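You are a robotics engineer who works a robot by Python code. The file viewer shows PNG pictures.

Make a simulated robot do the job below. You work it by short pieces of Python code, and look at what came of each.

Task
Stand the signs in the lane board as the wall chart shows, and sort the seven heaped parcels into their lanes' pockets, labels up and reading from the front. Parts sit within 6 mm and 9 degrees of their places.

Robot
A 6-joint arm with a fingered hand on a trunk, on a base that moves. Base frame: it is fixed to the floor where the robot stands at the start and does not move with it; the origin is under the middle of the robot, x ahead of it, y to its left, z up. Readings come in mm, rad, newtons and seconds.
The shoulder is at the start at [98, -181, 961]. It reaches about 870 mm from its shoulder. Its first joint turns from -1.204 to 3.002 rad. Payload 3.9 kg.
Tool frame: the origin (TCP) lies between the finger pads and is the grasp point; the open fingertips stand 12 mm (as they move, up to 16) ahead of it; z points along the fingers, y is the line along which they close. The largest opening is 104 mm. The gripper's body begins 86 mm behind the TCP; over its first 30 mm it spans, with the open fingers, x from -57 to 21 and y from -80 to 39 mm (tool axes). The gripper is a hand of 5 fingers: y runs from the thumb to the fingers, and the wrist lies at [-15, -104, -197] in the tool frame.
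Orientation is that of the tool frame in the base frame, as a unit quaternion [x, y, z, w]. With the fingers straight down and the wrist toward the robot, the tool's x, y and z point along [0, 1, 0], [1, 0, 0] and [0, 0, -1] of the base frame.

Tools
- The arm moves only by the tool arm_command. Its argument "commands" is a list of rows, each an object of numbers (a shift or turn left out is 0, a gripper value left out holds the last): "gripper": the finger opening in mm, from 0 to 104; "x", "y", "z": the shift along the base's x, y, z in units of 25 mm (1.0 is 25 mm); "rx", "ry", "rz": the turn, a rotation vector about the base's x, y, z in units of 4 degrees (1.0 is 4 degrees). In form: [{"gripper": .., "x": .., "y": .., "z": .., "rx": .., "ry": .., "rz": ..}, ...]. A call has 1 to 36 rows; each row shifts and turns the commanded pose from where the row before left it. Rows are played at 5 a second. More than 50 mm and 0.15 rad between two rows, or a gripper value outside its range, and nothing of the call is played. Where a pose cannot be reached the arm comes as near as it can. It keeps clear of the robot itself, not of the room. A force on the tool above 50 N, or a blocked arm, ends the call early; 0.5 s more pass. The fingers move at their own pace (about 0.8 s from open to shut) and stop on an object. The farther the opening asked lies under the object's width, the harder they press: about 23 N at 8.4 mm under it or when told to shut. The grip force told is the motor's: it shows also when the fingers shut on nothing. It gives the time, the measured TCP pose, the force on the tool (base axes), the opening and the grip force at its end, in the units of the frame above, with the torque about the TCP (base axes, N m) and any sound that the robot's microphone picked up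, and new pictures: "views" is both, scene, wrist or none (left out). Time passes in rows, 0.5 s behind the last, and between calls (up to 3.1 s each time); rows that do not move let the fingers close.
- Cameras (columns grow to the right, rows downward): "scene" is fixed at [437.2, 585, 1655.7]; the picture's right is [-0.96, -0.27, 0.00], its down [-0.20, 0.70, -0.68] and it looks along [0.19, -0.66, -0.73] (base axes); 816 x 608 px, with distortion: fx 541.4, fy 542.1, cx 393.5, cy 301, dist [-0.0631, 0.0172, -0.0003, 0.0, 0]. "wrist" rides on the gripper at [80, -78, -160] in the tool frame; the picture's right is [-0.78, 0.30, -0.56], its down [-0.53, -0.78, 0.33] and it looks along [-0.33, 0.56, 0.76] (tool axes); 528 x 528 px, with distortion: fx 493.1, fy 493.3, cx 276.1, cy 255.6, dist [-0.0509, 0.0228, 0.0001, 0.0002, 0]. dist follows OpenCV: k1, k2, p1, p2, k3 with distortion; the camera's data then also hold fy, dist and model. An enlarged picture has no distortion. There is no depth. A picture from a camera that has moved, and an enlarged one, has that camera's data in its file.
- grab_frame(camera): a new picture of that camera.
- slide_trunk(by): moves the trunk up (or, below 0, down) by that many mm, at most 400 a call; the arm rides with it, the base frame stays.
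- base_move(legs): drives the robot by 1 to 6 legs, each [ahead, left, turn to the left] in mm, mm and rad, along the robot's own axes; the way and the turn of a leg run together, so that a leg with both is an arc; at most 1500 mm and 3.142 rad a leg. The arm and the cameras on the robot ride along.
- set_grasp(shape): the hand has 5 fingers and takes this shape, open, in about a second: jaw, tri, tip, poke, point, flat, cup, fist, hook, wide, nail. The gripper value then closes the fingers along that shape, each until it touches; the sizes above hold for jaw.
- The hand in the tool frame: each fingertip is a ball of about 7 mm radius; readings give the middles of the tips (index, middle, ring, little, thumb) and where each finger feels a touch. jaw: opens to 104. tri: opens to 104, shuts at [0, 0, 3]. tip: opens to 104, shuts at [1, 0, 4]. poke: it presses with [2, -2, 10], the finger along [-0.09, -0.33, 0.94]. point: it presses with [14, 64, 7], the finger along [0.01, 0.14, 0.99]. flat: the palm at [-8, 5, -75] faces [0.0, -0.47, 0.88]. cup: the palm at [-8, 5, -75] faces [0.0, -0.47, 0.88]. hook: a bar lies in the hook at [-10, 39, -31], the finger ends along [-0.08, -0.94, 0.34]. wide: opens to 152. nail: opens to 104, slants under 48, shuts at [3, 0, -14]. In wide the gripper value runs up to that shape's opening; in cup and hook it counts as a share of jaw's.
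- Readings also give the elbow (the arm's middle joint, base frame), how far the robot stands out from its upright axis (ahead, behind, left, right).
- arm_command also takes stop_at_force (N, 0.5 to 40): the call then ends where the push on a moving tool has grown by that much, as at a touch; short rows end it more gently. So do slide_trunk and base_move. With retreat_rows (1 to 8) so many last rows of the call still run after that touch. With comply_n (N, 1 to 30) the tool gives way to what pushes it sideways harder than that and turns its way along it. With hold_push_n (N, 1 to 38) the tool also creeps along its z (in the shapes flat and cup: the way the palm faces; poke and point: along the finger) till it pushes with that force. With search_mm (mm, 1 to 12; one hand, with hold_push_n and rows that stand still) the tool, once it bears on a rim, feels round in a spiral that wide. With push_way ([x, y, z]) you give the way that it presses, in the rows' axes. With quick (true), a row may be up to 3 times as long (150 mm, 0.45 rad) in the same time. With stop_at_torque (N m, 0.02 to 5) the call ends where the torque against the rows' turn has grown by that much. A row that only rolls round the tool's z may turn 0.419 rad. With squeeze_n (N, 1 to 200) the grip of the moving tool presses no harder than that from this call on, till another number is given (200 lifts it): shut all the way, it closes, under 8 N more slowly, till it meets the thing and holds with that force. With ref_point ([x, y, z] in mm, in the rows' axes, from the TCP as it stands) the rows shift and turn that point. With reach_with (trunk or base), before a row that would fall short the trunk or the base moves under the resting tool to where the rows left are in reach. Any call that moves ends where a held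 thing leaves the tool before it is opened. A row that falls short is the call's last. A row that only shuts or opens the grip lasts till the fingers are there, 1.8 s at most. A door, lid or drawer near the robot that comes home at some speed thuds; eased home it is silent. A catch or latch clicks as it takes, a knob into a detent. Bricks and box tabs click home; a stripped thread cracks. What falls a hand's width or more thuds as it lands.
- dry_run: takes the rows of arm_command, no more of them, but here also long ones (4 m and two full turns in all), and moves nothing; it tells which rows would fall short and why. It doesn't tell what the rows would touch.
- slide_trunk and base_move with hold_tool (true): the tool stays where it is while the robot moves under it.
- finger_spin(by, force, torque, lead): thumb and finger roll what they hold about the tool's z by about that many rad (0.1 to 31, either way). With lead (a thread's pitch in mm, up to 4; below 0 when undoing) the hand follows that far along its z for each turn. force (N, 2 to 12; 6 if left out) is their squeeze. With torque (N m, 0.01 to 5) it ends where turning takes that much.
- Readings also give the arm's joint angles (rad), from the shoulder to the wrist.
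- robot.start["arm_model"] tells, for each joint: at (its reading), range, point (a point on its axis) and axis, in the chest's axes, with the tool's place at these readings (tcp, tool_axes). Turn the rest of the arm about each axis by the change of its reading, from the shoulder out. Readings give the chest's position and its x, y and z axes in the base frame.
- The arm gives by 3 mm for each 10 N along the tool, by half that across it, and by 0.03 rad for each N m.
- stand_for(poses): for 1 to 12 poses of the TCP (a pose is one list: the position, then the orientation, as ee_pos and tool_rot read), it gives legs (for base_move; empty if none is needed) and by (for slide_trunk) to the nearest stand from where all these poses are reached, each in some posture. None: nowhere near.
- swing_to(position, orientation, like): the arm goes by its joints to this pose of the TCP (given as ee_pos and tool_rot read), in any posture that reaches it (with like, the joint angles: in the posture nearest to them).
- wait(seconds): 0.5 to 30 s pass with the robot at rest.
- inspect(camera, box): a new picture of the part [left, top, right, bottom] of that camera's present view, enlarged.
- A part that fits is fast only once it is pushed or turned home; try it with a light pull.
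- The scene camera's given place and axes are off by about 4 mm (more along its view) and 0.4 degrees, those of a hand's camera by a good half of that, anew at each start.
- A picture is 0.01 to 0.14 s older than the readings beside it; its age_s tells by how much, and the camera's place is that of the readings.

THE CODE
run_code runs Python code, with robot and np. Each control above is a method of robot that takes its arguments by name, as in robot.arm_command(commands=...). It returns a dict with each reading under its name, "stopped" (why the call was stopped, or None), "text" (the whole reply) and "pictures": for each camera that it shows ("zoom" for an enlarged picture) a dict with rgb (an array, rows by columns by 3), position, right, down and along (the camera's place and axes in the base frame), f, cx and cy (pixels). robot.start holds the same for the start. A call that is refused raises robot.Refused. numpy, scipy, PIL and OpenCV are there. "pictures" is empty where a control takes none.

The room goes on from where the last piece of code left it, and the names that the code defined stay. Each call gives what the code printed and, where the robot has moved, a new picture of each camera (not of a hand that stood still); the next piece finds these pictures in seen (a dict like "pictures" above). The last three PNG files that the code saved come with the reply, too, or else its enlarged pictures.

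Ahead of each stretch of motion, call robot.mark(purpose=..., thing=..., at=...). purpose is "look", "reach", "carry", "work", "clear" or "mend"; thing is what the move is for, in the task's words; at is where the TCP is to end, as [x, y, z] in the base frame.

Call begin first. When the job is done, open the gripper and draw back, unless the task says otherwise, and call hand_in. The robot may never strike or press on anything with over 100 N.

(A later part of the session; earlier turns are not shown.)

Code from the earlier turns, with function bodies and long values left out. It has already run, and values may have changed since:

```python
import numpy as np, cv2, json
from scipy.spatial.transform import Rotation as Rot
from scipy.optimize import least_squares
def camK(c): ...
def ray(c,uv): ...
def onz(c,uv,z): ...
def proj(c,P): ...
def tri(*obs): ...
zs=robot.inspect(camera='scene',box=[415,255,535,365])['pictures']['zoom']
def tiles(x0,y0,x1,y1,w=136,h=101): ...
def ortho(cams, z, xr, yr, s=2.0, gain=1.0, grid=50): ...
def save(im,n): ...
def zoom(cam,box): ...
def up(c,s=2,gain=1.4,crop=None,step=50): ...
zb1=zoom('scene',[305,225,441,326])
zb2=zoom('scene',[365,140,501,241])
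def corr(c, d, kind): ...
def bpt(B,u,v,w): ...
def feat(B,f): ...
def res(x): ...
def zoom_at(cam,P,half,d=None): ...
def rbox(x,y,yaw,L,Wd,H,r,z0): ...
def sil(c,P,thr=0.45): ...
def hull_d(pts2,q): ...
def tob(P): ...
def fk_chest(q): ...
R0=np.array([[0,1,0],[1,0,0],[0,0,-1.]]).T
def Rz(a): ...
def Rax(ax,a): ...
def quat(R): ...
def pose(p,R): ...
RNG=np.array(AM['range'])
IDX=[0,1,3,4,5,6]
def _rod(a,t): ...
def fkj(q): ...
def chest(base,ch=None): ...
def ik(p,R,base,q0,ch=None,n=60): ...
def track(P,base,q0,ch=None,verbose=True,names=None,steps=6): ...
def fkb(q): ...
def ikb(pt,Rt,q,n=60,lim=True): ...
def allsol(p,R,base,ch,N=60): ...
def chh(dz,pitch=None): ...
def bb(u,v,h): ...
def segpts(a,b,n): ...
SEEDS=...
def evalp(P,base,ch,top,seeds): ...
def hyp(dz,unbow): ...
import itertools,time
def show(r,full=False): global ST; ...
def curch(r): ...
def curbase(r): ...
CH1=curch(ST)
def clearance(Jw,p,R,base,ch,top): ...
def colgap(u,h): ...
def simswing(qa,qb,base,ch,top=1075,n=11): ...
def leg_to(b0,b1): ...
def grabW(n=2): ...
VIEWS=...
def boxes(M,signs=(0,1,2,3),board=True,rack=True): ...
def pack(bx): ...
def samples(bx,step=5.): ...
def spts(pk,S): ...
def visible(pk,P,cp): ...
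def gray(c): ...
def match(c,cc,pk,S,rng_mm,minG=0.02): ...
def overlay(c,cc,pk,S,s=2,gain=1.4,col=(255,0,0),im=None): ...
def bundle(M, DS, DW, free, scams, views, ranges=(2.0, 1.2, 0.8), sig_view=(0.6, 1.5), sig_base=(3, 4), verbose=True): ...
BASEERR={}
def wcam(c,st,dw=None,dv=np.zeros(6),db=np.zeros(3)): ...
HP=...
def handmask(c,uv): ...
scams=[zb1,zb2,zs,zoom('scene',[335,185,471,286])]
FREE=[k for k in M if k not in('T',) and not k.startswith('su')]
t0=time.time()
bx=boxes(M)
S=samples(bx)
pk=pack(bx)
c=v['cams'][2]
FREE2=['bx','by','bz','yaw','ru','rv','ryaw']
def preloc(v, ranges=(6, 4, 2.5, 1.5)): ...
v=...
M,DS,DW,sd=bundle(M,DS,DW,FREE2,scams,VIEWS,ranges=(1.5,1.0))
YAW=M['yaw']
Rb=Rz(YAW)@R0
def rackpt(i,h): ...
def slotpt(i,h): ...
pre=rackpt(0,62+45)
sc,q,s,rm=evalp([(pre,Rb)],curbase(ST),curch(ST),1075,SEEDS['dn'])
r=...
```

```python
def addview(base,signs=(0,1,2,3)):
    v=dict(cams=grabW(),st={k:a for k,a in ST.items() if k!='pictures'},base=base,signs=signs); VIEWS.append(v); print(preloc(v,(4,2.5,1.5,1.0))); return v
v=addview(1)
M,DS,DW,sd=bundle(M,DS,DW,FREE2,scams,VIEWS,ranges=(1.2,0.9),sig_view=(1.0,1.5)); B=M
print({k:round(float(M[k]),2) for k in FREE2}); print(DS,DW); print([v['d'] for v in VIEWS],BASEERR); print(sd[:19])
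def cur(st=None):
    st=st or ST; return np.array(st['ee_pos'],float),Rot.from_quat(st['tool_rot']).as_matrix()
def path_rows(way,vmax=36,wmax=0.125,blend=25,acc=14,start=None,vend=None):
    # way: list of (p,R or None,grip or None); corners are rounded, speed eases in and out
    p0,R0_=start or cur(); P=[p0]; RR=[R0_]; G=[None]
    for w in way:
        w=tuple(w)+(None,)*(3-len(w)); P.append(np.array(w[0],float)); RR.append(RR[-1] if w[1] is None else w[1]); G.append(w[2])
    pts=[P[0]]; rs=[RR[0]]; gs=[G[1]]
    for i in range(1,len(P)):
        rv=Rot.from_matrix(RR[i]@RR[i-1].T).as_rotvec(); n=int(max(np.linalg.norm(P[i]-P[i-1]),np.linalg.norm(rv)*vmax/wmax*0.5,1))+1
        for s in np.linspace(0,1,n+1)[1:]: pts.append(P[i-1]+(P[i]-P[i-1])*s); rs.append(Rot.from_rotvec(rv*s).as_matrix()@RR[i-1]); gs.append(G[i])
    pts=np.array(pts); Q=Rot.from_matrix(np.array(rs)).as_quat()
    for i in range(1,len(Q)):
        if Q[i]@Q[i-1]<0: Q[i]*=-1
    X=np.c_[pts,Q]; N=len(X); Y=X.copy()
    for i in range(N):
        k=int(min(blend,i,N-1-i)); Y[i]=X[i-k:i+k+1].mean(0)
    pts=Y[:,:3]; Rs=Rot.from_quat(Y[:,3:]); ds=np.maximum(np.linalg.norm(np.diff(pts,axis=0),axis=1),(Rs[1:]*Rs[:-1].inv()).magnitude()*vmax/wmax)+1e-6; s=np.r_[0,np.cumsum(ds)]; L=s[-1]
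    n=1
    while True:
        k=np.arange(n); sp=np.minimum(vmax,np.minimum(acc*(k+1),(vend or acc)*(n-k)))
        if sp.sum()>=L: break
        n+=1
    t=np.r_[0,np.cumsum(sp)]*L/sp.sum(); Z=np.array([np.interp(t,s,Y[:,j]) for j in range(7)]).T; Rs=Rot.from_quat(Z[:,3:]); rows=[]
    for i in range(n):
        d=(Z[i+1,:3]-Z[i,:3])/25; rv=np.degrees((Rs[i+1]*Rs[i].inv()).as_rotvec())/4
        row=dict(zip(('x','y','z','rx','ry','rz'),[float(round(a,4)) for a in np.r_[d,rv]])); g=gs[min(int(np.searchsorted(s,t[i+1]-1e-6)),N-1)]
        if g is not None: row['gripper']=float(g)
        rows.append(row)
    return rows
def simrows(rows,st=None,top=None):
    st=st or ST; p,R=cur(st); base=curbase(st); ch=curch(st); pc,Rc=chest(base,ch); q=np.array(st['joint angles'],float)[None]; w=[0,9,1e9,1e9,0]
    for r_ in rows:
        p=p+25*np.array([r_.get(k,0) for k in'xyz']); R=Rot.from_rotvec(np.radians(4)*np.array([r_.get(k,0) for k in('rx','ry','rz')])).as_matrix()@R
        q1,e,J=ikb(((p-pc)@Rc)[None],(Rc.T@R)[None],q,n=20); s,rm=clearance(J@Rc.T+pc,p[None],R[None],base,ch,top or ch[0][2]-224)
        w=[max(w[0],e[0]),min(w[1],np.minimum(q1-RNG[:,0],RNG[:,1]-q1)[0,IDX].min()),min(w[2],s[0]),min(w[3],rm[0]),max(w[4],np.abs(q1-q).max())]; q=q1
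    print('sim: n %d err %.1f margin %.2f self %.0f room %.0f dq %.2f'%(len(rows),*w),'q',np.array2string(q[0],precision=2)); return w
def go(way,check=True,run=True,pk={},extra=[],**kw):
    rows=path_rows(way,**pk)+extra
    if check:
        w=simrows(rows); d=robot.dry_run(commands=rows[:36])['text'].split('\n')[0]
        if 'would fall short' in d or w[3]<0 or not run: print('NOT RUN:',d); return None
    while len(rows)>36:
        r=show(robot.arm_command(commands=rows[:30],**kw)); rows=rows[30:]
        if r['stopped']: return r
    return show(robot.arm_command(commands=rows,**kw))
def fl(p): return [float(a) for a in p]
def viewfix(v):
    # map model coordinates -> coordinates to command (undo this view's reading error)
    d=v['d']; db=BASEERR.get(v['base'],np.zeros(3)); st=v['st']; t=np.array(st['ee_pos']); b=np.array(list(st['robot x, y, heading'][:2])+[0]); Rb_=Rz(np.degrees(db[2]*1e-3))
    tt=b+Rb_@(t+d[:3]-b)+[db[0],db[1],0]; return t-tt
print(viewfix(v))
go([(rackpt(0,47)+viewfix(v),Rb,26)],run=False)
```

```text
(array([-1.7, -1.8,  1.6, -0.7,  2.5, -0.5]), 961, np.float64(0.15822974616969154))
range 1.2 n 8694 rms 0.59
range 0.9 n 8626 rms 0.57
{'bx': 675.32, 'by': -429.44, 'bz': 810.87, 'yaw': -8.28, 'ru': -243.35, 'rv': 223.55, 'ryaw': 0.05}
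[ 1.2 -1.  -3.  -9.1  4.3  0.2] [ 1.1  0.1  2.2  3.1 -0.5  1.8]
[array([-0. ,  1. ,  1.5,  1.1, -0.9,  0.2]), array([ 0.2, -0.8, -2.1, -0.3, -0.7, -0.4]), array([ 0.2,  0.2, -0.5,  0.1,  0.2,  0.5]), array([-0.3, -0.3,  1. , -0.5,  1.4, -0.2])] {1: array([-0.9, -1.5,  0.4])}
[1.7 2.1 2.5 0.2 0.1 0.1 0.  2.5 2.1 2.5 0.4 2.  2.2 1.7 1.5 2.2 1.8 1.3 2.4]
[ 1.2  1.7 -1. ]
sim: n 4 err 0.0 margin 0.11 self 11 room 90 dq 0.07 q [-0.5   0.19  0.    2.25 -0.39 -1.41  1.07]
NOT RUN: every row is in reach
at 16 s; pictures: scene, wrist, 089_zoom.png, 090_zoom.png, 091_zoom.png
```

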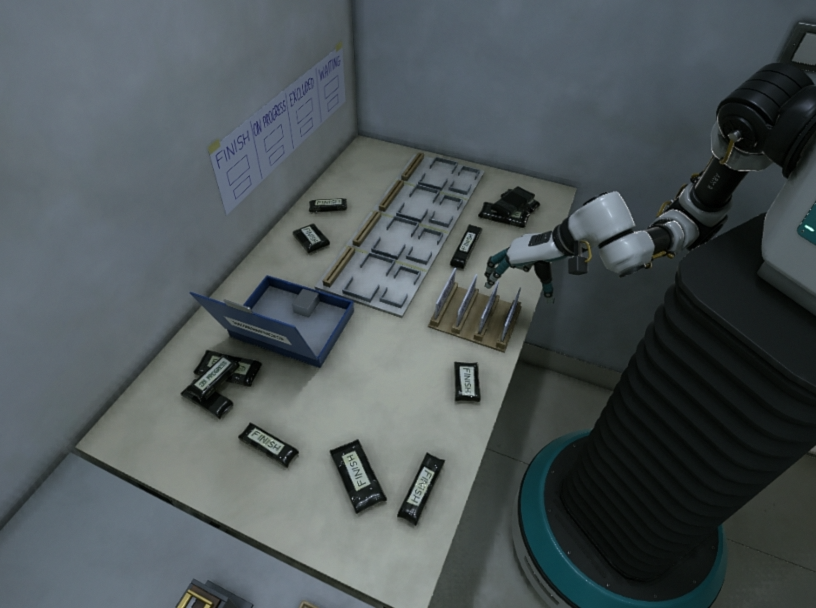

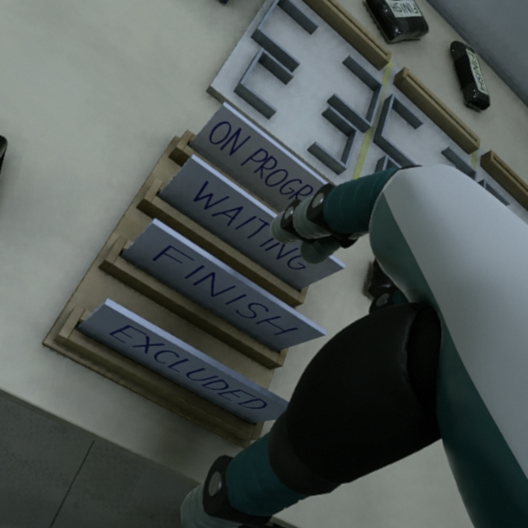

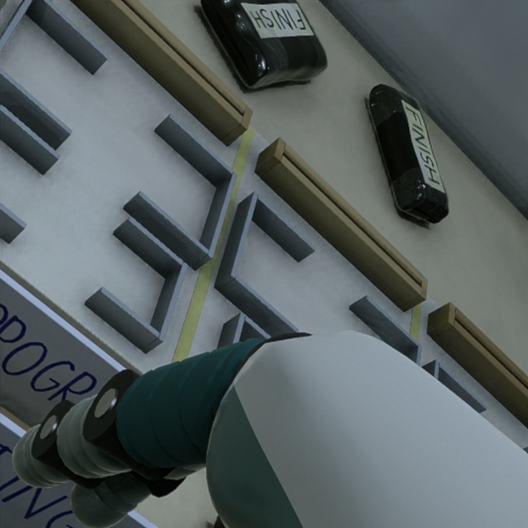

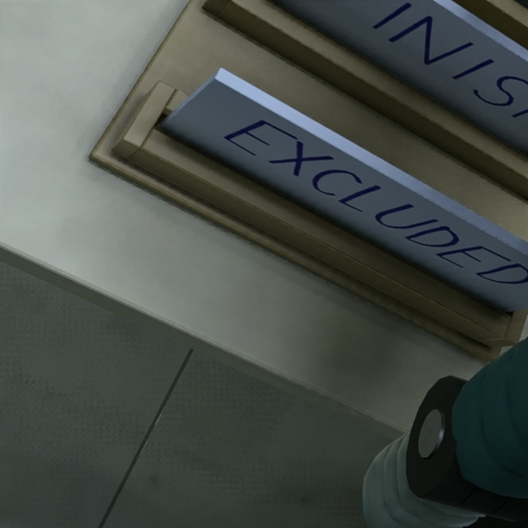

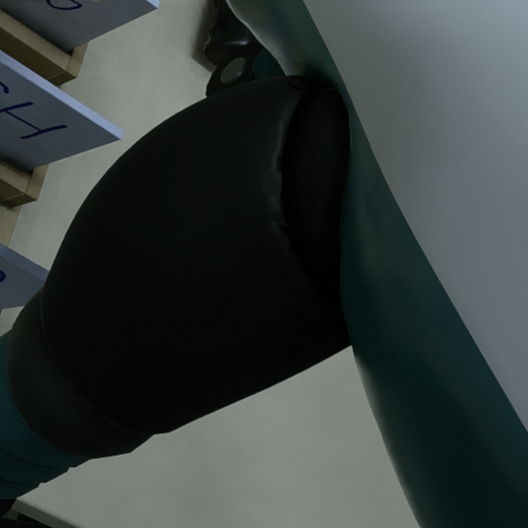

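```python
fx=viewfix(v); tgt=rackpt(0,50)+fx; Rb=Rz(M['yaw'])@R0
robot.mark(purpose='reach',thing='EXCLUDED sign',at=fl(tgt))
p0,_=cur(); d=tgt-p0
rows=[dict(gripper=20,x=d[0]/50,y=d[1]/50,z=-0.2),dict(x=d[0]/50,y=d[1]/50,z=-0.25),dict(z=-0.3)]
rest=d[2]/25+0.75
rows+=[dict(z=rest*a) for a in(0.3,0.3,0.25,0.15)]
r=show(robot.arm_command(commands=rows)); print(r['fingertips'],tgt,r['tool_rot'])
v=addview(1); print(viewfix(v))
c=zoom_at('scene',tgt,68); save(up(c,1,1.5,step=0),'a.png')
```

```text
t 17.6 stop None | p [397.7, -162.0, 856.9] F [0.1, 0.8, -1.3] w 18.5 ff 0.1 q [-0.5   0.18  0.    2.26 -0.4  -1.42  1.06]
    joints allow a turn about the tool's z of: [0.873, -0.873]
[[9.1, 16.1, 3.6], [-8.2, 16.4, 3.8], [-25.0, -6.8, -55.5], [-35.9, -8.8, -62.2], [-0.7, -18.4, 2.4]] [ 398.4 -161.4  857.2] [0.755, 0.656, 0.0, 0.0]
(array([-0.6,  0.5,  1.6,  0.6, -0.2, -0.8]), 801, np.float64(0.15483420399803702))
[ 1.4  0.8 -1.6]
at 18 s; pictures: scene, wrist, a.png
```

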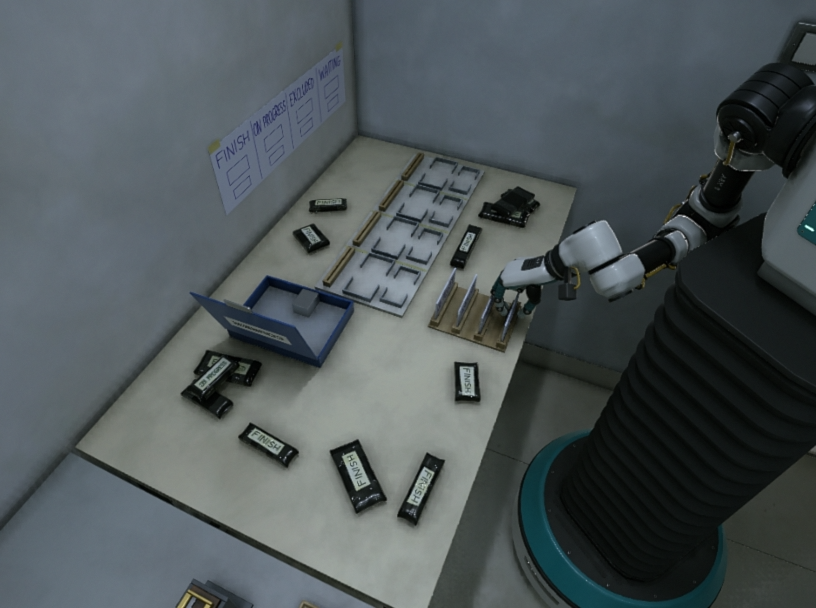

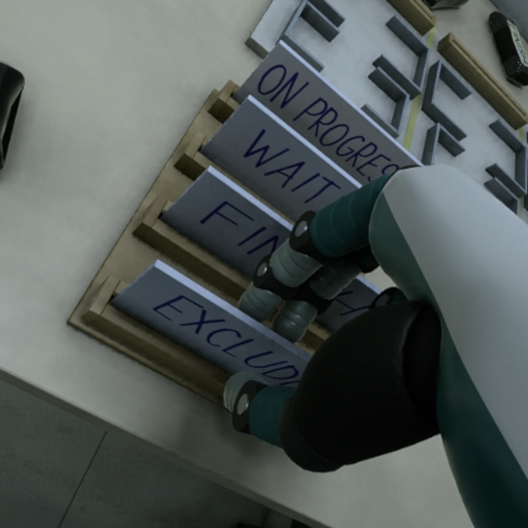

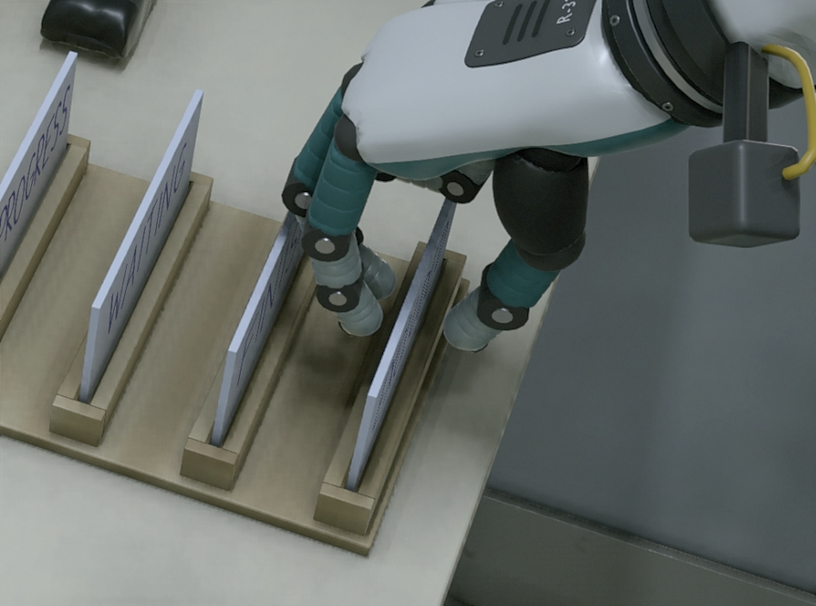

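```python
U=Rz(M['yaw'])[:,0]; V=Rz(M['yaw'])[:,1]
d=(rackpt(0,50)+viewfix(v)+0.7*U-cur()[0])/25
r=show(robot.arm_command(commands=[dict(x=d[0],y=d[1],gripper=0),dict(gripper=0)],squeeze_n=14)); print(r['fingertips'],r['moment'])
vg=addview(1); print(viewfix(vg))
c=zoom_at('scene',tgt,68); save(up(c,1,1.5,step=0),'a.png')
```

```text
t 18.6 stop None | p [399.4, -160.8, 857.4] F [0.0, 0.2, 1.9] w 0.0 ff 10.2 q [-0.5   0.19  0.    2.26 -0.39 -1.42  1.06]
    touch: [[10.7, 0.9, 4.7], [-8.4, 0.5, 5.3], -, -, [0.2, -2.6, 3.8]]
    joints allow a turn about the tool's z of: [0.873, -0.873]
[[10.6, 5.9, 5.2], [-7.8, 6.5, 5.8], [-25.0, -6.8, -56.1], [-35.8, -8.0, -60.7], [-0.1, -9.4, 4.4]] [-0.04, 0.01, -0.01]
(array([-1. , -0.8,  1.3,  0.2,  0.5,  1.3]), 787, np.float64(0.1613705402685182))
[ 1.9  2.1 -1.3]
at 19 s; pictures: scene, wrist, a.png
```

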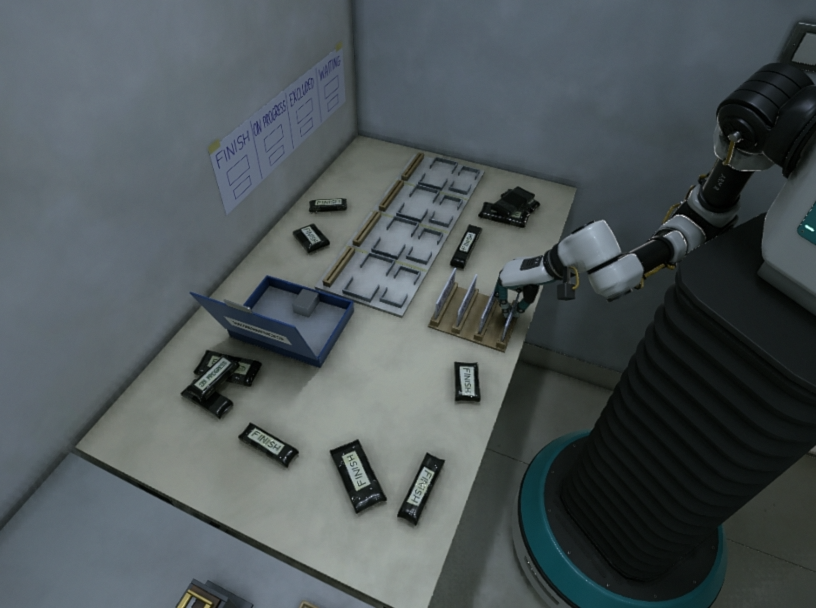

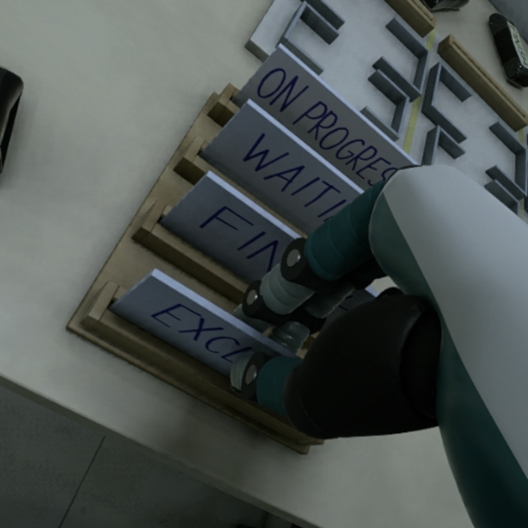

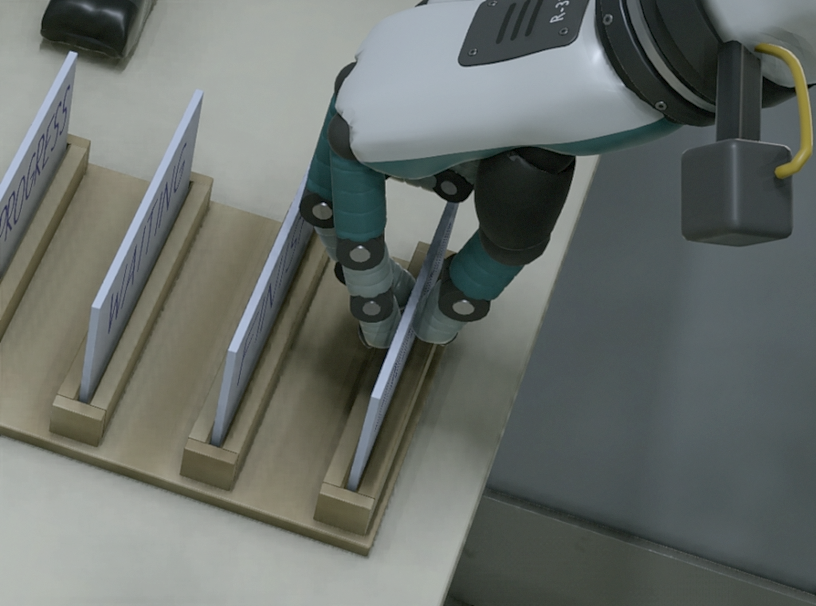

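```python
p0,_=cur(); above=slotpt(2,50+15+14)+[1.5,1.5,-1]
robot.mark(purpose='carry',thing='EXCLUDED sign',at=fl(slotpt(2,50)))
r=go([(p0+[0,0,88],Rb),(above+[0,0,45],Rb),(above,Rb)],pk=dict(blend=22,acc=10,vmax=40))
print(r['fingertips'])
v=addview(1,(1,2,3)); print(viewfix(v))
c=zoom_at('scene',above-[0,0,30],68); save(up(c,1,1.5,step=0),'a.png')
```

```text
sim: n 19 err 310.4 margin 0.00 self 16 room 103 dq 1.30 q [-1.15  1.7   0.    0.9   0.93  0.19  1.73]
NOT RUN: would fall short: row 5, 6, 7, 8, 9, 10, 11, 12, 13, 14, 15, 16, 17 (row 5: joint 3 at its end (1 is at the shoulder); short by 20.0 mm and 0.0 rad; another posture of the arm reaches the last pose; with reach_with the robot looks for a place from which the rows are in reach)
Traceback (most recent call last):
  File "code32", line 5, in <module>
    print(r['fingertips'])
          ~^^^^^^^^^^^^^^
TypeError: 'NoneType' object is not subscriptable
at 19 s; pictures: scene, wrist
```

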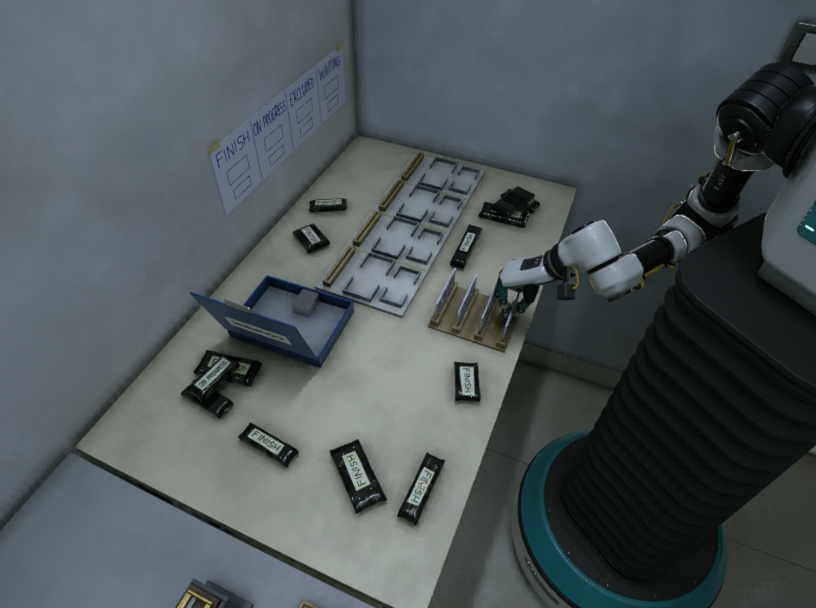

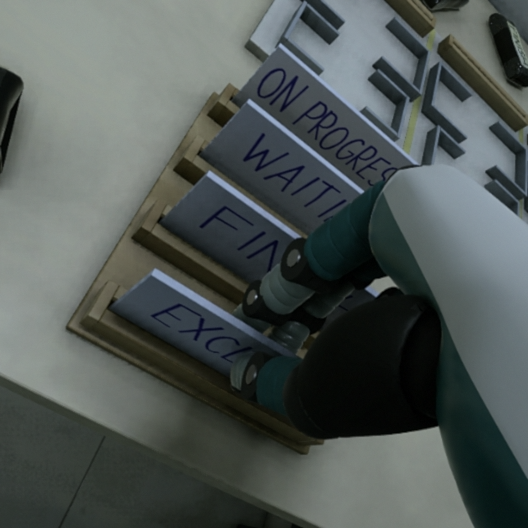

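```python
def simways(ways,st=None,pk={},top=None):
    st=st or ST; base=curbase(st); ch=curch(st); pc,Rc=chest(base,ch); p0,R0_=cur(st); TR=[]
    for w in ways:
        rows=path_rows(w,start=(p0,R0_),**pk); p=p0.copy(); R=R0_; t=[]
        for r_ in rows:
            p=p+25*np.array([r_[k] for k in'xyz']); R=Rot.from_rotvec(np.radians(4)*np.array([r_[k] for k in('rx','ry','rz')])).as_matrix()@R; t.append((p,R))
        TR.append(t)
    n=max(map(len,TR)); N=len(TR); q=np.tile(np.array(st['joint angles'],float),(N,1)); W=np.tile([0,9,1e9,1e9,0.,0],(N,1)); W[:,5]=[len(t) for t in TR]
    for i in range(n):
        p=np.array([t[min(i,len(t)-1)][0] for t in TR]); R=np.array([t[min(i,len(t)-1)][1] for t in TR])
        q1,e,J=ikb((p-pc)@Rc,Rc.T@R,q,n=14); s,rm=clearance(J@Rc.T+pc,p,R,base,ch,top or ch[0][2]-224)
        mg=np.minimum(q1-RNG[:,0],RNG[:,1]-q1)[:,IDX].min(1); mg=np.minimum(mg,1.5-q1[:,1])
        W[:,0]=np.maximum(W[:,0],e); W[:,1]=np.minimum(W[:,1],mg); W[:,2]=np.minimum(W[:,2],s); W[:,3]=np.minimum(W[:,3],rm); W[:,4]=np.maximum(W[:,4],np.abs(q1-q).max(1)); q=q1
    return W,q
def bow(pre,post,st=None,pk={},ts=(0.35,0.55),offs=(0,30,-30,60,-60,90,-90,130,-130,170,-170),dzs=(0,),show_=True):
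    a=np.array(pre[-1][0] if pre else cur(st)[0],float); Ra=pre[-1][1] if pre and pre[-1][1] is not None else cur(st)[1]; b=np.array(post[0][0],float); Rb_=post[0][1]; n=np.cross([0,0,1],b-a); n/=np.linalg.norm(n)
    rv=Rot.from_matrix(Rb_@Ra.T).as_rotvec(); C=[(t,o,dz) for t in ts for o in offs for dz in dzs]; g=post[0][2] if len(post[0])>2 else None
    ways=[pre+[(a+(b-a)*t+n*o+[0,0,dz],Rot.from_rotvec(rv*t).as_matrix()@Ra,g)]+post for t,o,dz in C]
    W,q=simways(ways,st,pk); cost=W[:,0]*20+np.maximum(0,0.15-W[:,1])*600+np.maximum(0,15-W[:,2])*3+np.maximum(0,25-W[:,3])*10+np.maximum(0,W[:,4]-0.25)*300+np.array([abs(o)*.25+abs(dz)*.3 for t,o,dz in C])
    i=cost.argmin()
    if show_: print('bow',C[i],np.array2string(W[i],precision=2),np.array2string(q[i],precision=2))
    return ways[i]
PK=dict(blend=22,acc=10,vmax=40)
way=bow([(p0+[0,0,78],Rb),(p0+[0,0,80]+60*U,Rb)],[(above+[0,0,30],Rb),(above,Rb)],pk=PK)
go(way,pk=PK,run=False); print([tob(w[0]) for w in way])
```

```text
bow (0.55, 170, 0) [ 10.16   0.07  16.   103.45   0.39  21.  ] [-0.08  1.2   0.    0.77  1.2  -0.61  0.27]
sim: n 21 err 10.2 margin 0.07 self 16 room 103 dq 0.39 q [-0.08  1.2   0.    0.77  1.2  -0.61  0.27]
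NOT RUN: would fall short: row 6, 7, 8, 9, 10, 11, 12, 13, 14, 15, 16, 17, 18, 19 (row 6: the arm can't take that pose from this posture; short by 18.0 mm and 0.0 rad; another posture of the arm reaches the last pose; with reach_with the robot looks for a place from which the rows are in reach)
[array([-311.7,  226.1,  124.5]), array([-251.7,  226.1,  126.5]), array([ 44.4, 190.1, 116.3]), array([ 81.2, -70.3, 108. ]), array([ 81.2, -70.3,  78. ])]
at 19 s; pictures: scene, wrist
```

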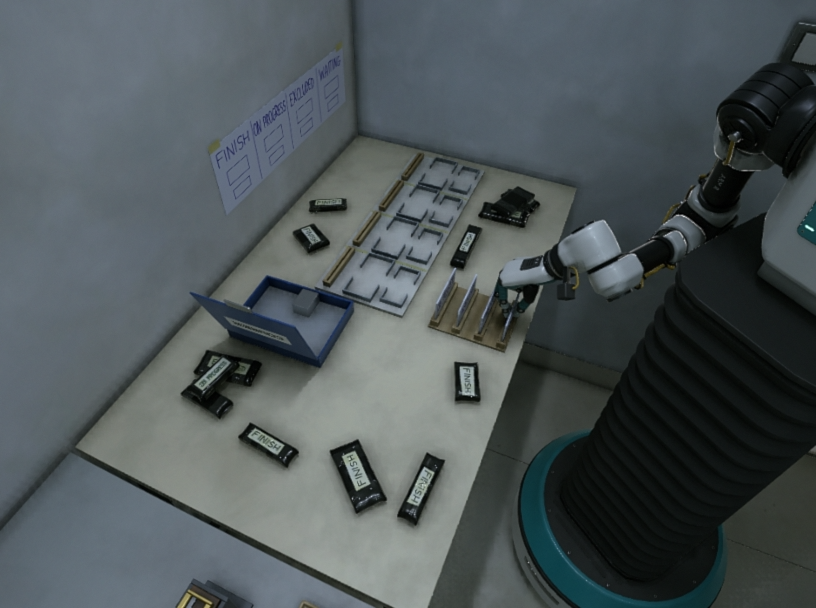

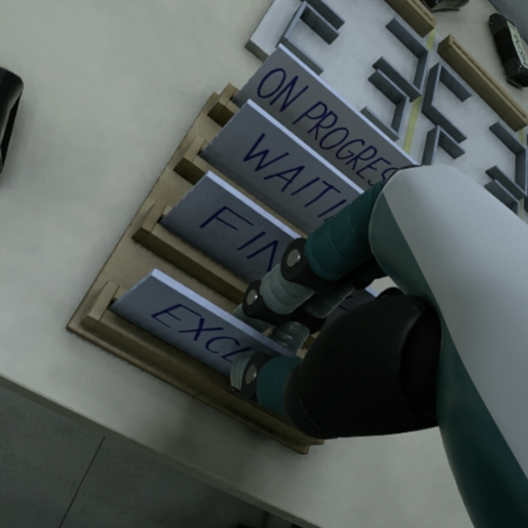

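```python
def reachmap(R,h,st=None,base=None,ch=None,us=range(200,-361,-40),vs=range(440,-301,-40)):
    st=st or ST; base=base or curbase(st); ch=ch or curch(st)
    P=[(bpt(M,u,v,h),R) for u in us for v in vs]; sc,q,s,rm=evalp(P,base,ch,ch[0][2]-224,SEEDS['dn']); sc=np.where(sc>0,np.minimum(sc,(1.5-q[:,1])*200),sc).reshape(len(us),len(vs))
    print('     '+''.join('%5d'%v for v in vs))
    for u,row in zip(us,sc): print('%5d'%u+''.join('%5d'%a if a>0 else '    .' for a in row))
reachmap(Rb,125); reachmap(Rb,90)
```

```text
440  400  360  320  280  240  200  160  120   80   40    0  -40  -80 -120 -160 -200 -240 -280
  200    .    .    .    .    .    .    .    .    .    .    .    .    .    .    .    .    .    .    .
  160    .    .    .    .    .    .    .    .    .    .    .    .    .    .    .    .    .    .    .
  120    .    .    .    .    .   59   84   99  106  103   90   80    .    .    .    .    .    .    .
   80    .    .   64  104  132  152  135  114   92   68   43   13    .    .   22    .    .    .    .
   40   53   81  100  126  149  146  120   90   51    .    .    .    .    .    .    .    .    .    .
    0   54   89  112  129  130  136  101   48    .    .    .    .    .    .    .    .    .    .    .
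  -40   67   97  109  111  115  127   75    .    .    .    .    .    .    .    .    .    .    .    .
  -80   68   75   91   95  101  118    .    .    .    .    .    .    .    .    .    .    .    .    .
 -120   41   49   69   81   88  100    .    .    .    .    .    .    .    .    .    .    .    .    .
 -160   10   19   42   68   74   75    .    .    .    .    .    .    .    .    .    .    .    .    .
 -200    .    .    7   49   62   53    .    .    .    .    .    .    .    .    .    .    .    .    .
 -240    .    .    .    6   53   35    .    .    .    .    .    .    .    .    .    .    .    .    .
 -280    .    .    .    .    2   22    3    .    .    .    .    .    .    .    .    .    .    .    .
 -320    .    .    .    .    .    .    .    .    .    .    .    .    .    .    .    .    .    .    .
 -360    .    .    .    .    .    .    .    .    .    .    .    .    .    .    .    .    .    .    .
       440  400  360  320  280  240  200  160  120   80   40    0  -40  -80 -120 -160 -200 -240 -280
  200    .    .    .    .    .    .    .    .    .    .    .    .    .    .    .    .    .    .    .
  160    .    .    .    .    .    .    .    .    .    .    .    .    .    .    .    .    .    .    .
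  120    .    .    .    .    .    .   43   65   73   72   57    .    .    .    .    .    .    .    .
   80    .    .   16   77  109  122  122  122  108   89   72   58   49    .   39    .    .    .    .
   40   10   50   74  105  122  122  122  109   82    .    .    .    .    .    .    6    .    .    .
    0   39   68   89  118  122  122  120   86   32    .    .    .    .    .    .    .    .   25    .
  -40   54   87  100  113  121  122  106   47    .    .    .    .    .    .    .    .    .    .    .
  -80   61   67   82  103  116  122   90    .    .    .    .    .    .    .    .    .    .    .    .
 -120   33   41   60   91  106  117   70    .    .    .    .    .    .    .    .    .    .    .    .
 -160    2   12   34   70   94   93   41    .    .    .    .    .    .    .    .    .    .    .    .
 -200    .    .    1   40   84   72   52    .    .    .    .    .    .    .    .    .    .    .    .
 -240    .    .    .    0   50   54   40    .    .    .    .    .    .    .    .    .    .    .    .
 -280    .    .    .    .    .   40   26    .    .    .    .    .    .    .    .    .    .    .    .
 -320    .    .    .    .    .    .   15    6    .    .    .    .    .    .    .    .    .    .    .
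 -360    .    .    .    .    .    .    .    .    .    .    .    .    .    .    .    .    .    .    .
at 19 s; pictures: none, as the robot has not moved
```

```python
SD=np.array([[0.7,0.2,0,1.5,0,-1.2,0.3],[0.2,0.9,0,1.2,0.6,-0.9,0.5],[-0.4,0.4,0,2.2,-0.2,-1.4,1.1]])
def score(P,base,ch,seeds=SD):
    pc,Rc=chest(base,ch); k=len(seeds); p=np.repeat(np.array([a for a,b in P],float),k,0); R=np.repeat(np.array([b for a,b in P]),k,0)
    q,e,J=ikb((p-pc)@Rc,Rc.T@R,np.tile(seeds,(len(P),1)),n=35); Jw=J@Rc.T+pc
    s,rm=clearance(Jw,p,R,base,ch,ch[0][2]-224); mg=np.minimum(q-RNG[:,0],RNG[:,1]-q); mg[:,3]=np.minimum(mg[:,3],q[:,3]-0.5); mg[:,1]=np.minimum(mg[:,1],1.45-q[:,1]); mg[:,5]=np.minimum(mg[:,5],-q[:,5]-0.15); mg=mg[:,IDX].min(1)
    sc=np.where(e<1.5,np.minimum(np.minimum(s+10,rm-15),mg*200),-e-20).reshape(-1,k); i=sc.argmax(1)+np.arange(len(P))*k
    return sc.max(1),q[i]
def chz(dz): return (CH1[0]+[0,0,dz],CH1[1])
P2=[(rackpt(i,h),Rb) for i in(1,2,3) for h in(50,130)]+[(slotpt(i,h),Rb) for i in range(4) for h in(50,100)]
for dz in(0,50):
    L=[]
    for u,v,h in itertools.product((-580,-610,-640,-670,-700,-730),(120,160,200,240,280,320,360,400,450),(10,20,30,37,44,51,58)):
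        if colgap(u,h)<20: continue
        sc=score(P2,bb(u,v,h),chz(dz))[0].reshape(-1,2).min(1); L.append((sc,(u,v,h)))
    for nm,idx in[('r123 s012',[0,1,2,3,4,5]),('r23 s012',[1,2,3,4,5]),('r23 s123',[1,2,4,5,6]),('s0123',[3,4,5,6])]:
        print(dz,nm)
        for sc,b in sorted(L,key=lambda l:-l[0][idx].min())[:3]: print('    ',b,sc.round())
```

```text
0 r123 s012
     (-730, 200, 51) [ 21.  50.  73.  56.  82.  40. -80.]
     (-730, 240, 51) [  14.   32.   56.   73.   78.   16. -168.]
     (-700, 280, 44) [   6.   24.   47.   82.   82.   37. -124.]
0 r23 s012
     (-730, 200, 51) [ 21.  50.  73.  56.  82.  40. -80.]
     (-700, 240, 44) [ -20.   33.   62.   82.   82.   56. -103.]
     (-730, 160, 51) [-26.  24.  61.  29.  82.  51. -75.]
0 r23 s123
     (-700, 160, 51) [-70.  -6.  39.  82.  82. -23.  -9.]
     (-730, 120, 51) [-68. -15.  23. -17.  81.  67. -23.]
     (-700, 120, 51) [-112.  -45.    0.   61.   82.   29.  -24.]
0 s0123
     (-640, 160, 30) [-316. -126. -153.   65.   82.   82.   49.]
     (-640, 200, 30) [-183.  -69. -148.   75.   82.   82.   49.]
     (-610, 200, 30) [-193. -133. -157.   51.   82.   82.   49.]
50 r123 s012
     (-700, 240, 51) [  23.   48.   68.   80.   82.   37. -134.]
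     (-730, 160, 58) [ 19.  66.  79.  14.  72.  43. -67.]
     (-640, 320, 44) [   8.   21.   38.   82.   62.   23. -140.]
50 r23 s012
     (-670, 280, 44) [  -4.   39.   59.   82.   82.   51. -128.]
     (-700, 240, 51) [  23.   48.   68.   80.   82.   37. -134.]
     (-700, 200, 51) [ -22.   27.   65.   64.   82.   51. -106.]
50 r23 s123
     (-700, 120, 58) [-50.   3.  45.  52.  82.  13.   9.]
     (-700, 160, 58) [-16.  37.  79.  78.  77.  -3. -41.]
     (-670, 160, 51) [-113.  -42.    4.   82.   82.   30.   13.]
50 s0123
     (-610, 200, 30) [-202.  -93. -153.   50.   82.   82.   49.]
     (-640, 160, 37) [-120. -149. -126.   62.   82.   82.   49.]
     (-610, 160, 30) [-303. -148. -152.   48.   77.   82.   49.]
at 19 s; pictures: none, as the robot has not moved
```

```python
def ride(p,R,b_from,b_to):
    # where a pose fixed to the robot ends up when the base goes from b_from to b_to
    Rr=Rz(b_to[2]-b_from[2]); return Rr@(np.array(p,float)-[b_from[0],b_from[1],0])+[b_to[0],b_to[1],0],Rr@R
def simbase(b1,st=None,n=6):
    st=st or ST; b0=curbase(st); leg=leg_to(b0,b1); ch=curch(st); q=np.array(st['joint angles'])[None]; p,R,J,_=fkb(q); out=[]
    for s in np.linspace(0,1,n+1):
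        th=leg[2]*s; Vm=np.array([[np.sin(th),-(1-np.cos(th))],[1-np.cos(th),np.sin(th)]])/leg[2] if abs(leg[2])>1e-3 else np.eye(2)*s
        d=Rz(b0[2])[:2,:2]@Vm@leg[:2]; b=(b0[0]+d[0],b0[1]+d[1],b0[2]+np.degrees(th)); pc,Rc=chest(b,ch)
        _,rm=clearance(J@Rc.T+pc,p@Rc.T+pc,Rc@R,b,ch,1075); ub=tob([b[0],b[1],0]); out.append((tob(p[0]@Rc.T+pc).round().tolist(),round(rm[0]),round(colgap(ub[0],b[2]-YAW))))
    print('base sim (tcp uvw, room, column gap):',out); return leg
def drive(b1,**kw):
    leg=simbase(b1); r=show(robot.base_move(legs=[leg],**kw)); b=curbase(r); print('base at',tob([b[0],b[1],0])[:2],round(b[2]-YAW,1)); return r
base2=bb(-635,180,28)
pa,Ra=ride(slotpt(2,128),Rb,base2,curbase(ST)); print(tob(pa))
way=bow([(p0+[0,0,78],Rb)],[(pa,Ra)],pk=PK,offs=(0,20,-20,40,-40))
r=go(way,pk=PK)
if r and not r['stopped']:
    print(r['fingertips']); simbase(base2)
```

```text
[ 11.9 312.6 128. ]
bow (0.55, 0, 0) [  0.     0.07  15.8  102.82   0.21  14.  ] [ 0.39  0.72  0.    1.36  0.46 -1.18  0.36]
sim: n 14 err 0.0 margin 0.07 self 16 room 103 dq 0.21 q [ 0.39  0.72  0.    1.36  0.46 -1.18  0.36]
t 22.6 stop None | p [733.5, -121.3, 938.2] F [0.4, 0.7, -0.1] w 0.0 ff 13.8 q [ 0.37  0.72  0.    1.39  0.45 -1.19  0.39]
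    joints allow a turn about the tool's z of: [1.571, -1.047]
[[9.0, 3.0, 4.5], [-9.1, 4.8, 2.3], [-24.5, -4.2, -66.3], [-36.9, -5.7, -71.1], [0.3, -1.3, 1.1]]
base sim (tcp uvw, room, column gap): [([10.0, 313.0, 131.0], 170, 210), ([33.0, 252.0, 131.0], 170, 190), ([52.0, 189.0, 131.0], 170, 172), ([66.0, 125.0, 131.0], 170, 154), ([75.0, 60.0, 131.0], 170, 138), ([79.0, -5.0, 131.0], 170, 122), ([78.0, -71.0, 131.0], 159, 108)]
at 23 s; pictures: scene, wrist
```

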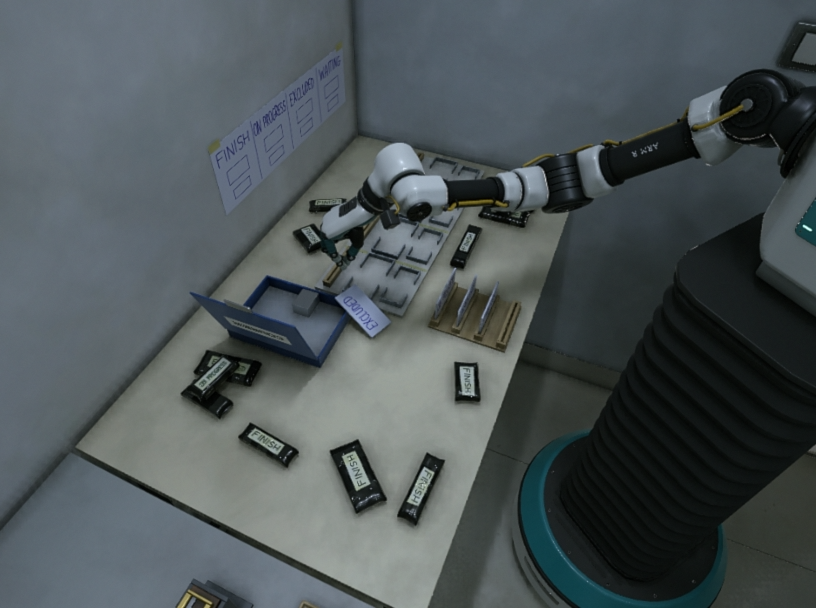

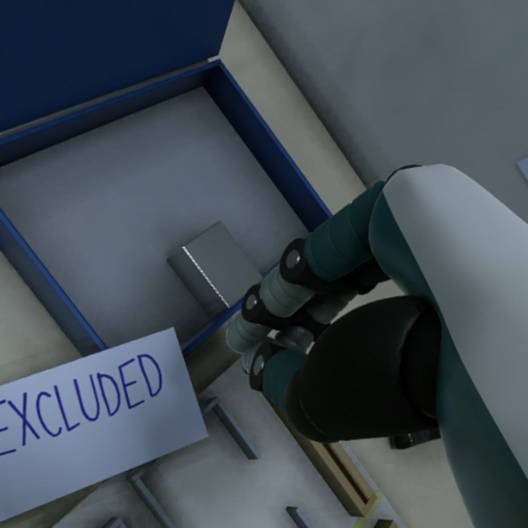

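```python
print(ST['text'])
cs=zoom('scene',[295,260,431,361]); save(up(cs,2,1.5),'a.png')
cw=zoom('wrist',[0,268,260,528]); save(up(cw,2,1.6),'b.png')
cw2=zoom('wrist',[190,250,340,400]); save(up(cw2,1,2.0),'c.png')
v=addview(1,(1,2,3)); print(viewfix(v))
```

```text
t: 22.6
ee_pos: [733.5, -121.3, 938.2]
tool_rot: [0.589, 0.808, 0.001, -0.001]
wrist_force: [0.4, 0.7, -0.1]
moment: [-0.01, 0.0, 0.01]
width: 0.0
finger_force: 13.8
shape: tri
fingertips: [[9.0, 3.0, 4.5], [-9.1, 4.8, 2.3], [-24.5, -4.2, -66.3], [-36.9, -5.7, -71.1], [0.3, -1.3, 1.1]]
joint angles: [0.374, 0.724, 0.0, 1.388, 0.449, -1.189, 0.391]
elbow: [352.3, -290.0, 1079.8]
joints allow a turn about the tool's z of: [1.571, -1.047]
trunk travel left (down, up): [-402.0, 55.0]
robot x, y, heading: [-25.8, -107.4, 0.808]
stands out: [556.0, 302.0, 284.0, 623.0]
chest position: [-40.2, -130.1, 1299.8]
chest axes: [[0.6926, 0.7212, -0.0097], [-0.7212, 0.6927, 0.0039], [0.0096, 0.0043, 0.9999]]
(array([-0.3, -1.8,  1. , -0.2, -0.1, -0.1]), 58, np.float64(0.19886820271675515))
[ 1.2  3.  -1. ]
at 23 s; pictures: a.png, b.png, c.png
```

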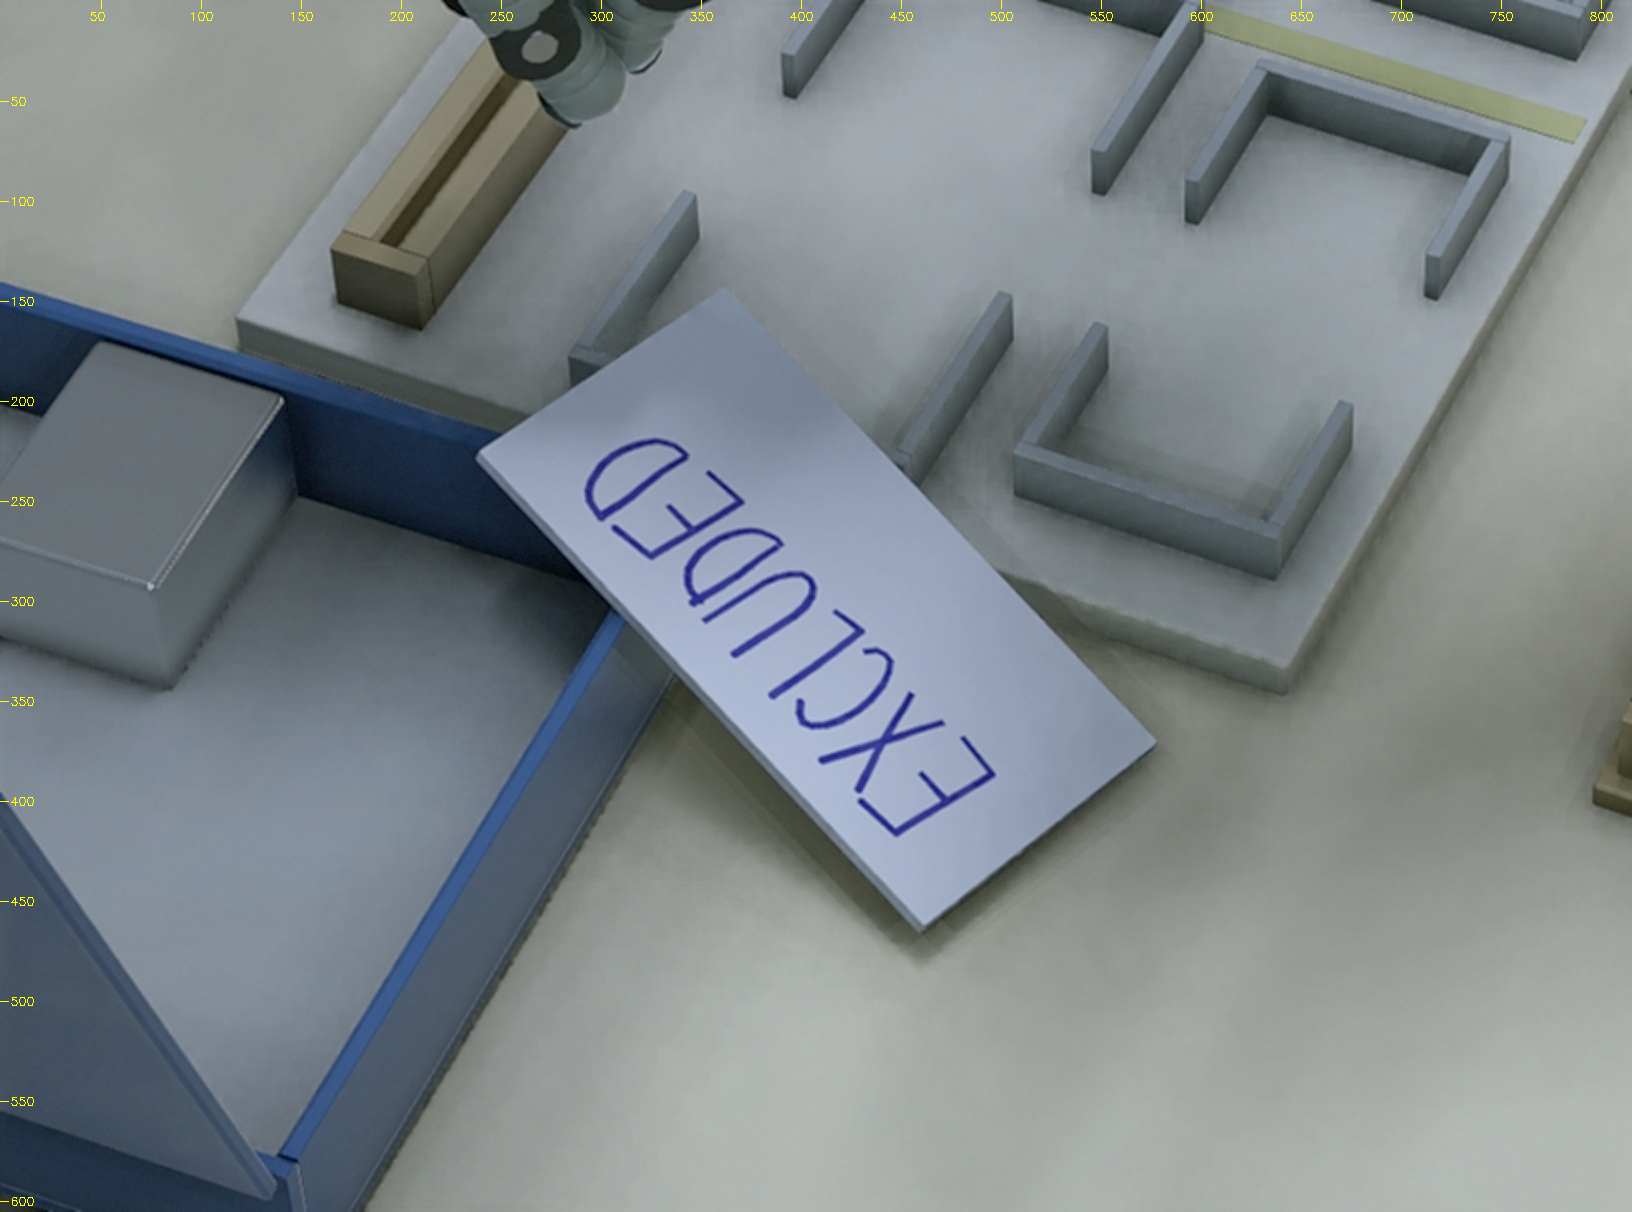

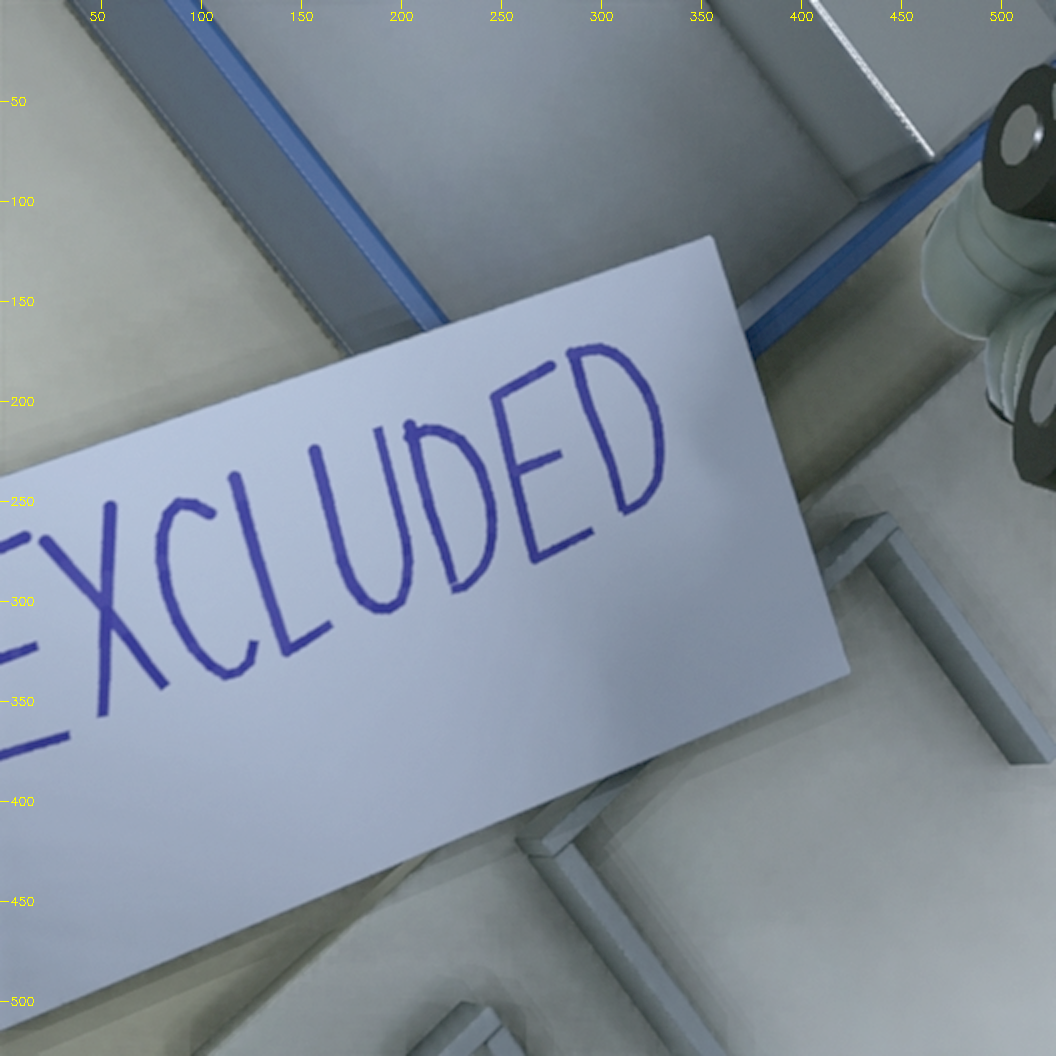

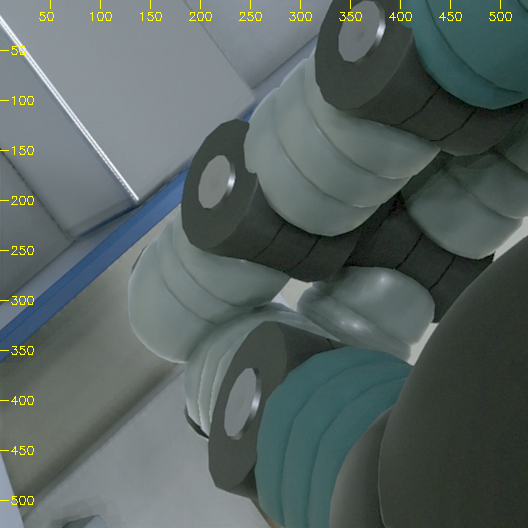

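```python
csc=corr(cs,DS,0); cwc=wcam(cw,v['st'],None,v['d'],BASEERR[1])
# sign frame: x reading direction, y up (towards top edge), z face normal; origin at the face's middle
obs=[(csc,(55.5,31,0),(477,454)),(csc,(55.5,-31,0),(724,287)),(csc,(-55.5,-31,0),(1157,742)),(csc,(-55.5,31,0),(923,924)),(cwc,(55.5,31,0),(711,235)),(cwc,(55.5,-31,0),(850,672))]
def f(x):
    R=Rot.from_rotvec(x[3:]).as_matrix(); return np.concatenate([proj(c,x[:3]+R@np.array(l))-(np.array(uv)/2-.25) for c,l,uv in obs])
s=least_squares(f,[690,-110,825,0.3,0,0.7]); SP=s.x[:3]; SR=Rot.from_rotvec(s.x[3:]).as_matrix(); print(s.fun)
print('centre',SP,tob(SP)); RB=Rz(M['yaw']); print('axes in uvw (read, up, normal)\n',np.array2string((RB.T@SR).T,precision=3))
for n,l in[('D top',(55.5,31,0)),('D bot',(55.5,-31,0)),('E bot',(-55.5,-31,0)),('E top',(-55.5,31,0))]: print(n,tob(SP+SR@np.array(l)))
for n,uv,z in[('rim front-left',(297,1160),832),('rim on front wall',(622,618),832),('rim right wall',(500,432),832),('rim right wall far',(0,283),832),('block corner',(152,585),830)]: print(n,tob(onz(csc,np.array(uv)/2,z)))
```

```text
[-2.2 -2.  -4.2 -1.1 -3.1 -2.2 -1.5 -1.2 -5.   1.8 -2.5  3.9]
centre [ 691.8 -108.3  829.2] [-30.  320.2  18.3]
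axes in uvw (read, up, normal)
 [[ 0.882 -0.29   0.371]
 [ 0.254  0.957  0.142]
 [-0.396 -0.031  0.918]]
D top [ 26.9 333.8  43.3]
D bot [ 11.1 274.5  34.5]
E bot [-86.8 306.6  -6.7]
E top [-71.  365.9   2.1]
rim front-left [ -8.9 463.2  21.1]
rim on front wall [ -3.5 340.5  21.1]
rim right wall [ 35.7 310.5  21.1]
rim right wall far [134.2 314.5  21.1]
block corner [ 74.3 364.9  19.1]
at 23 s; pictures: none, as the robot has not moved
```

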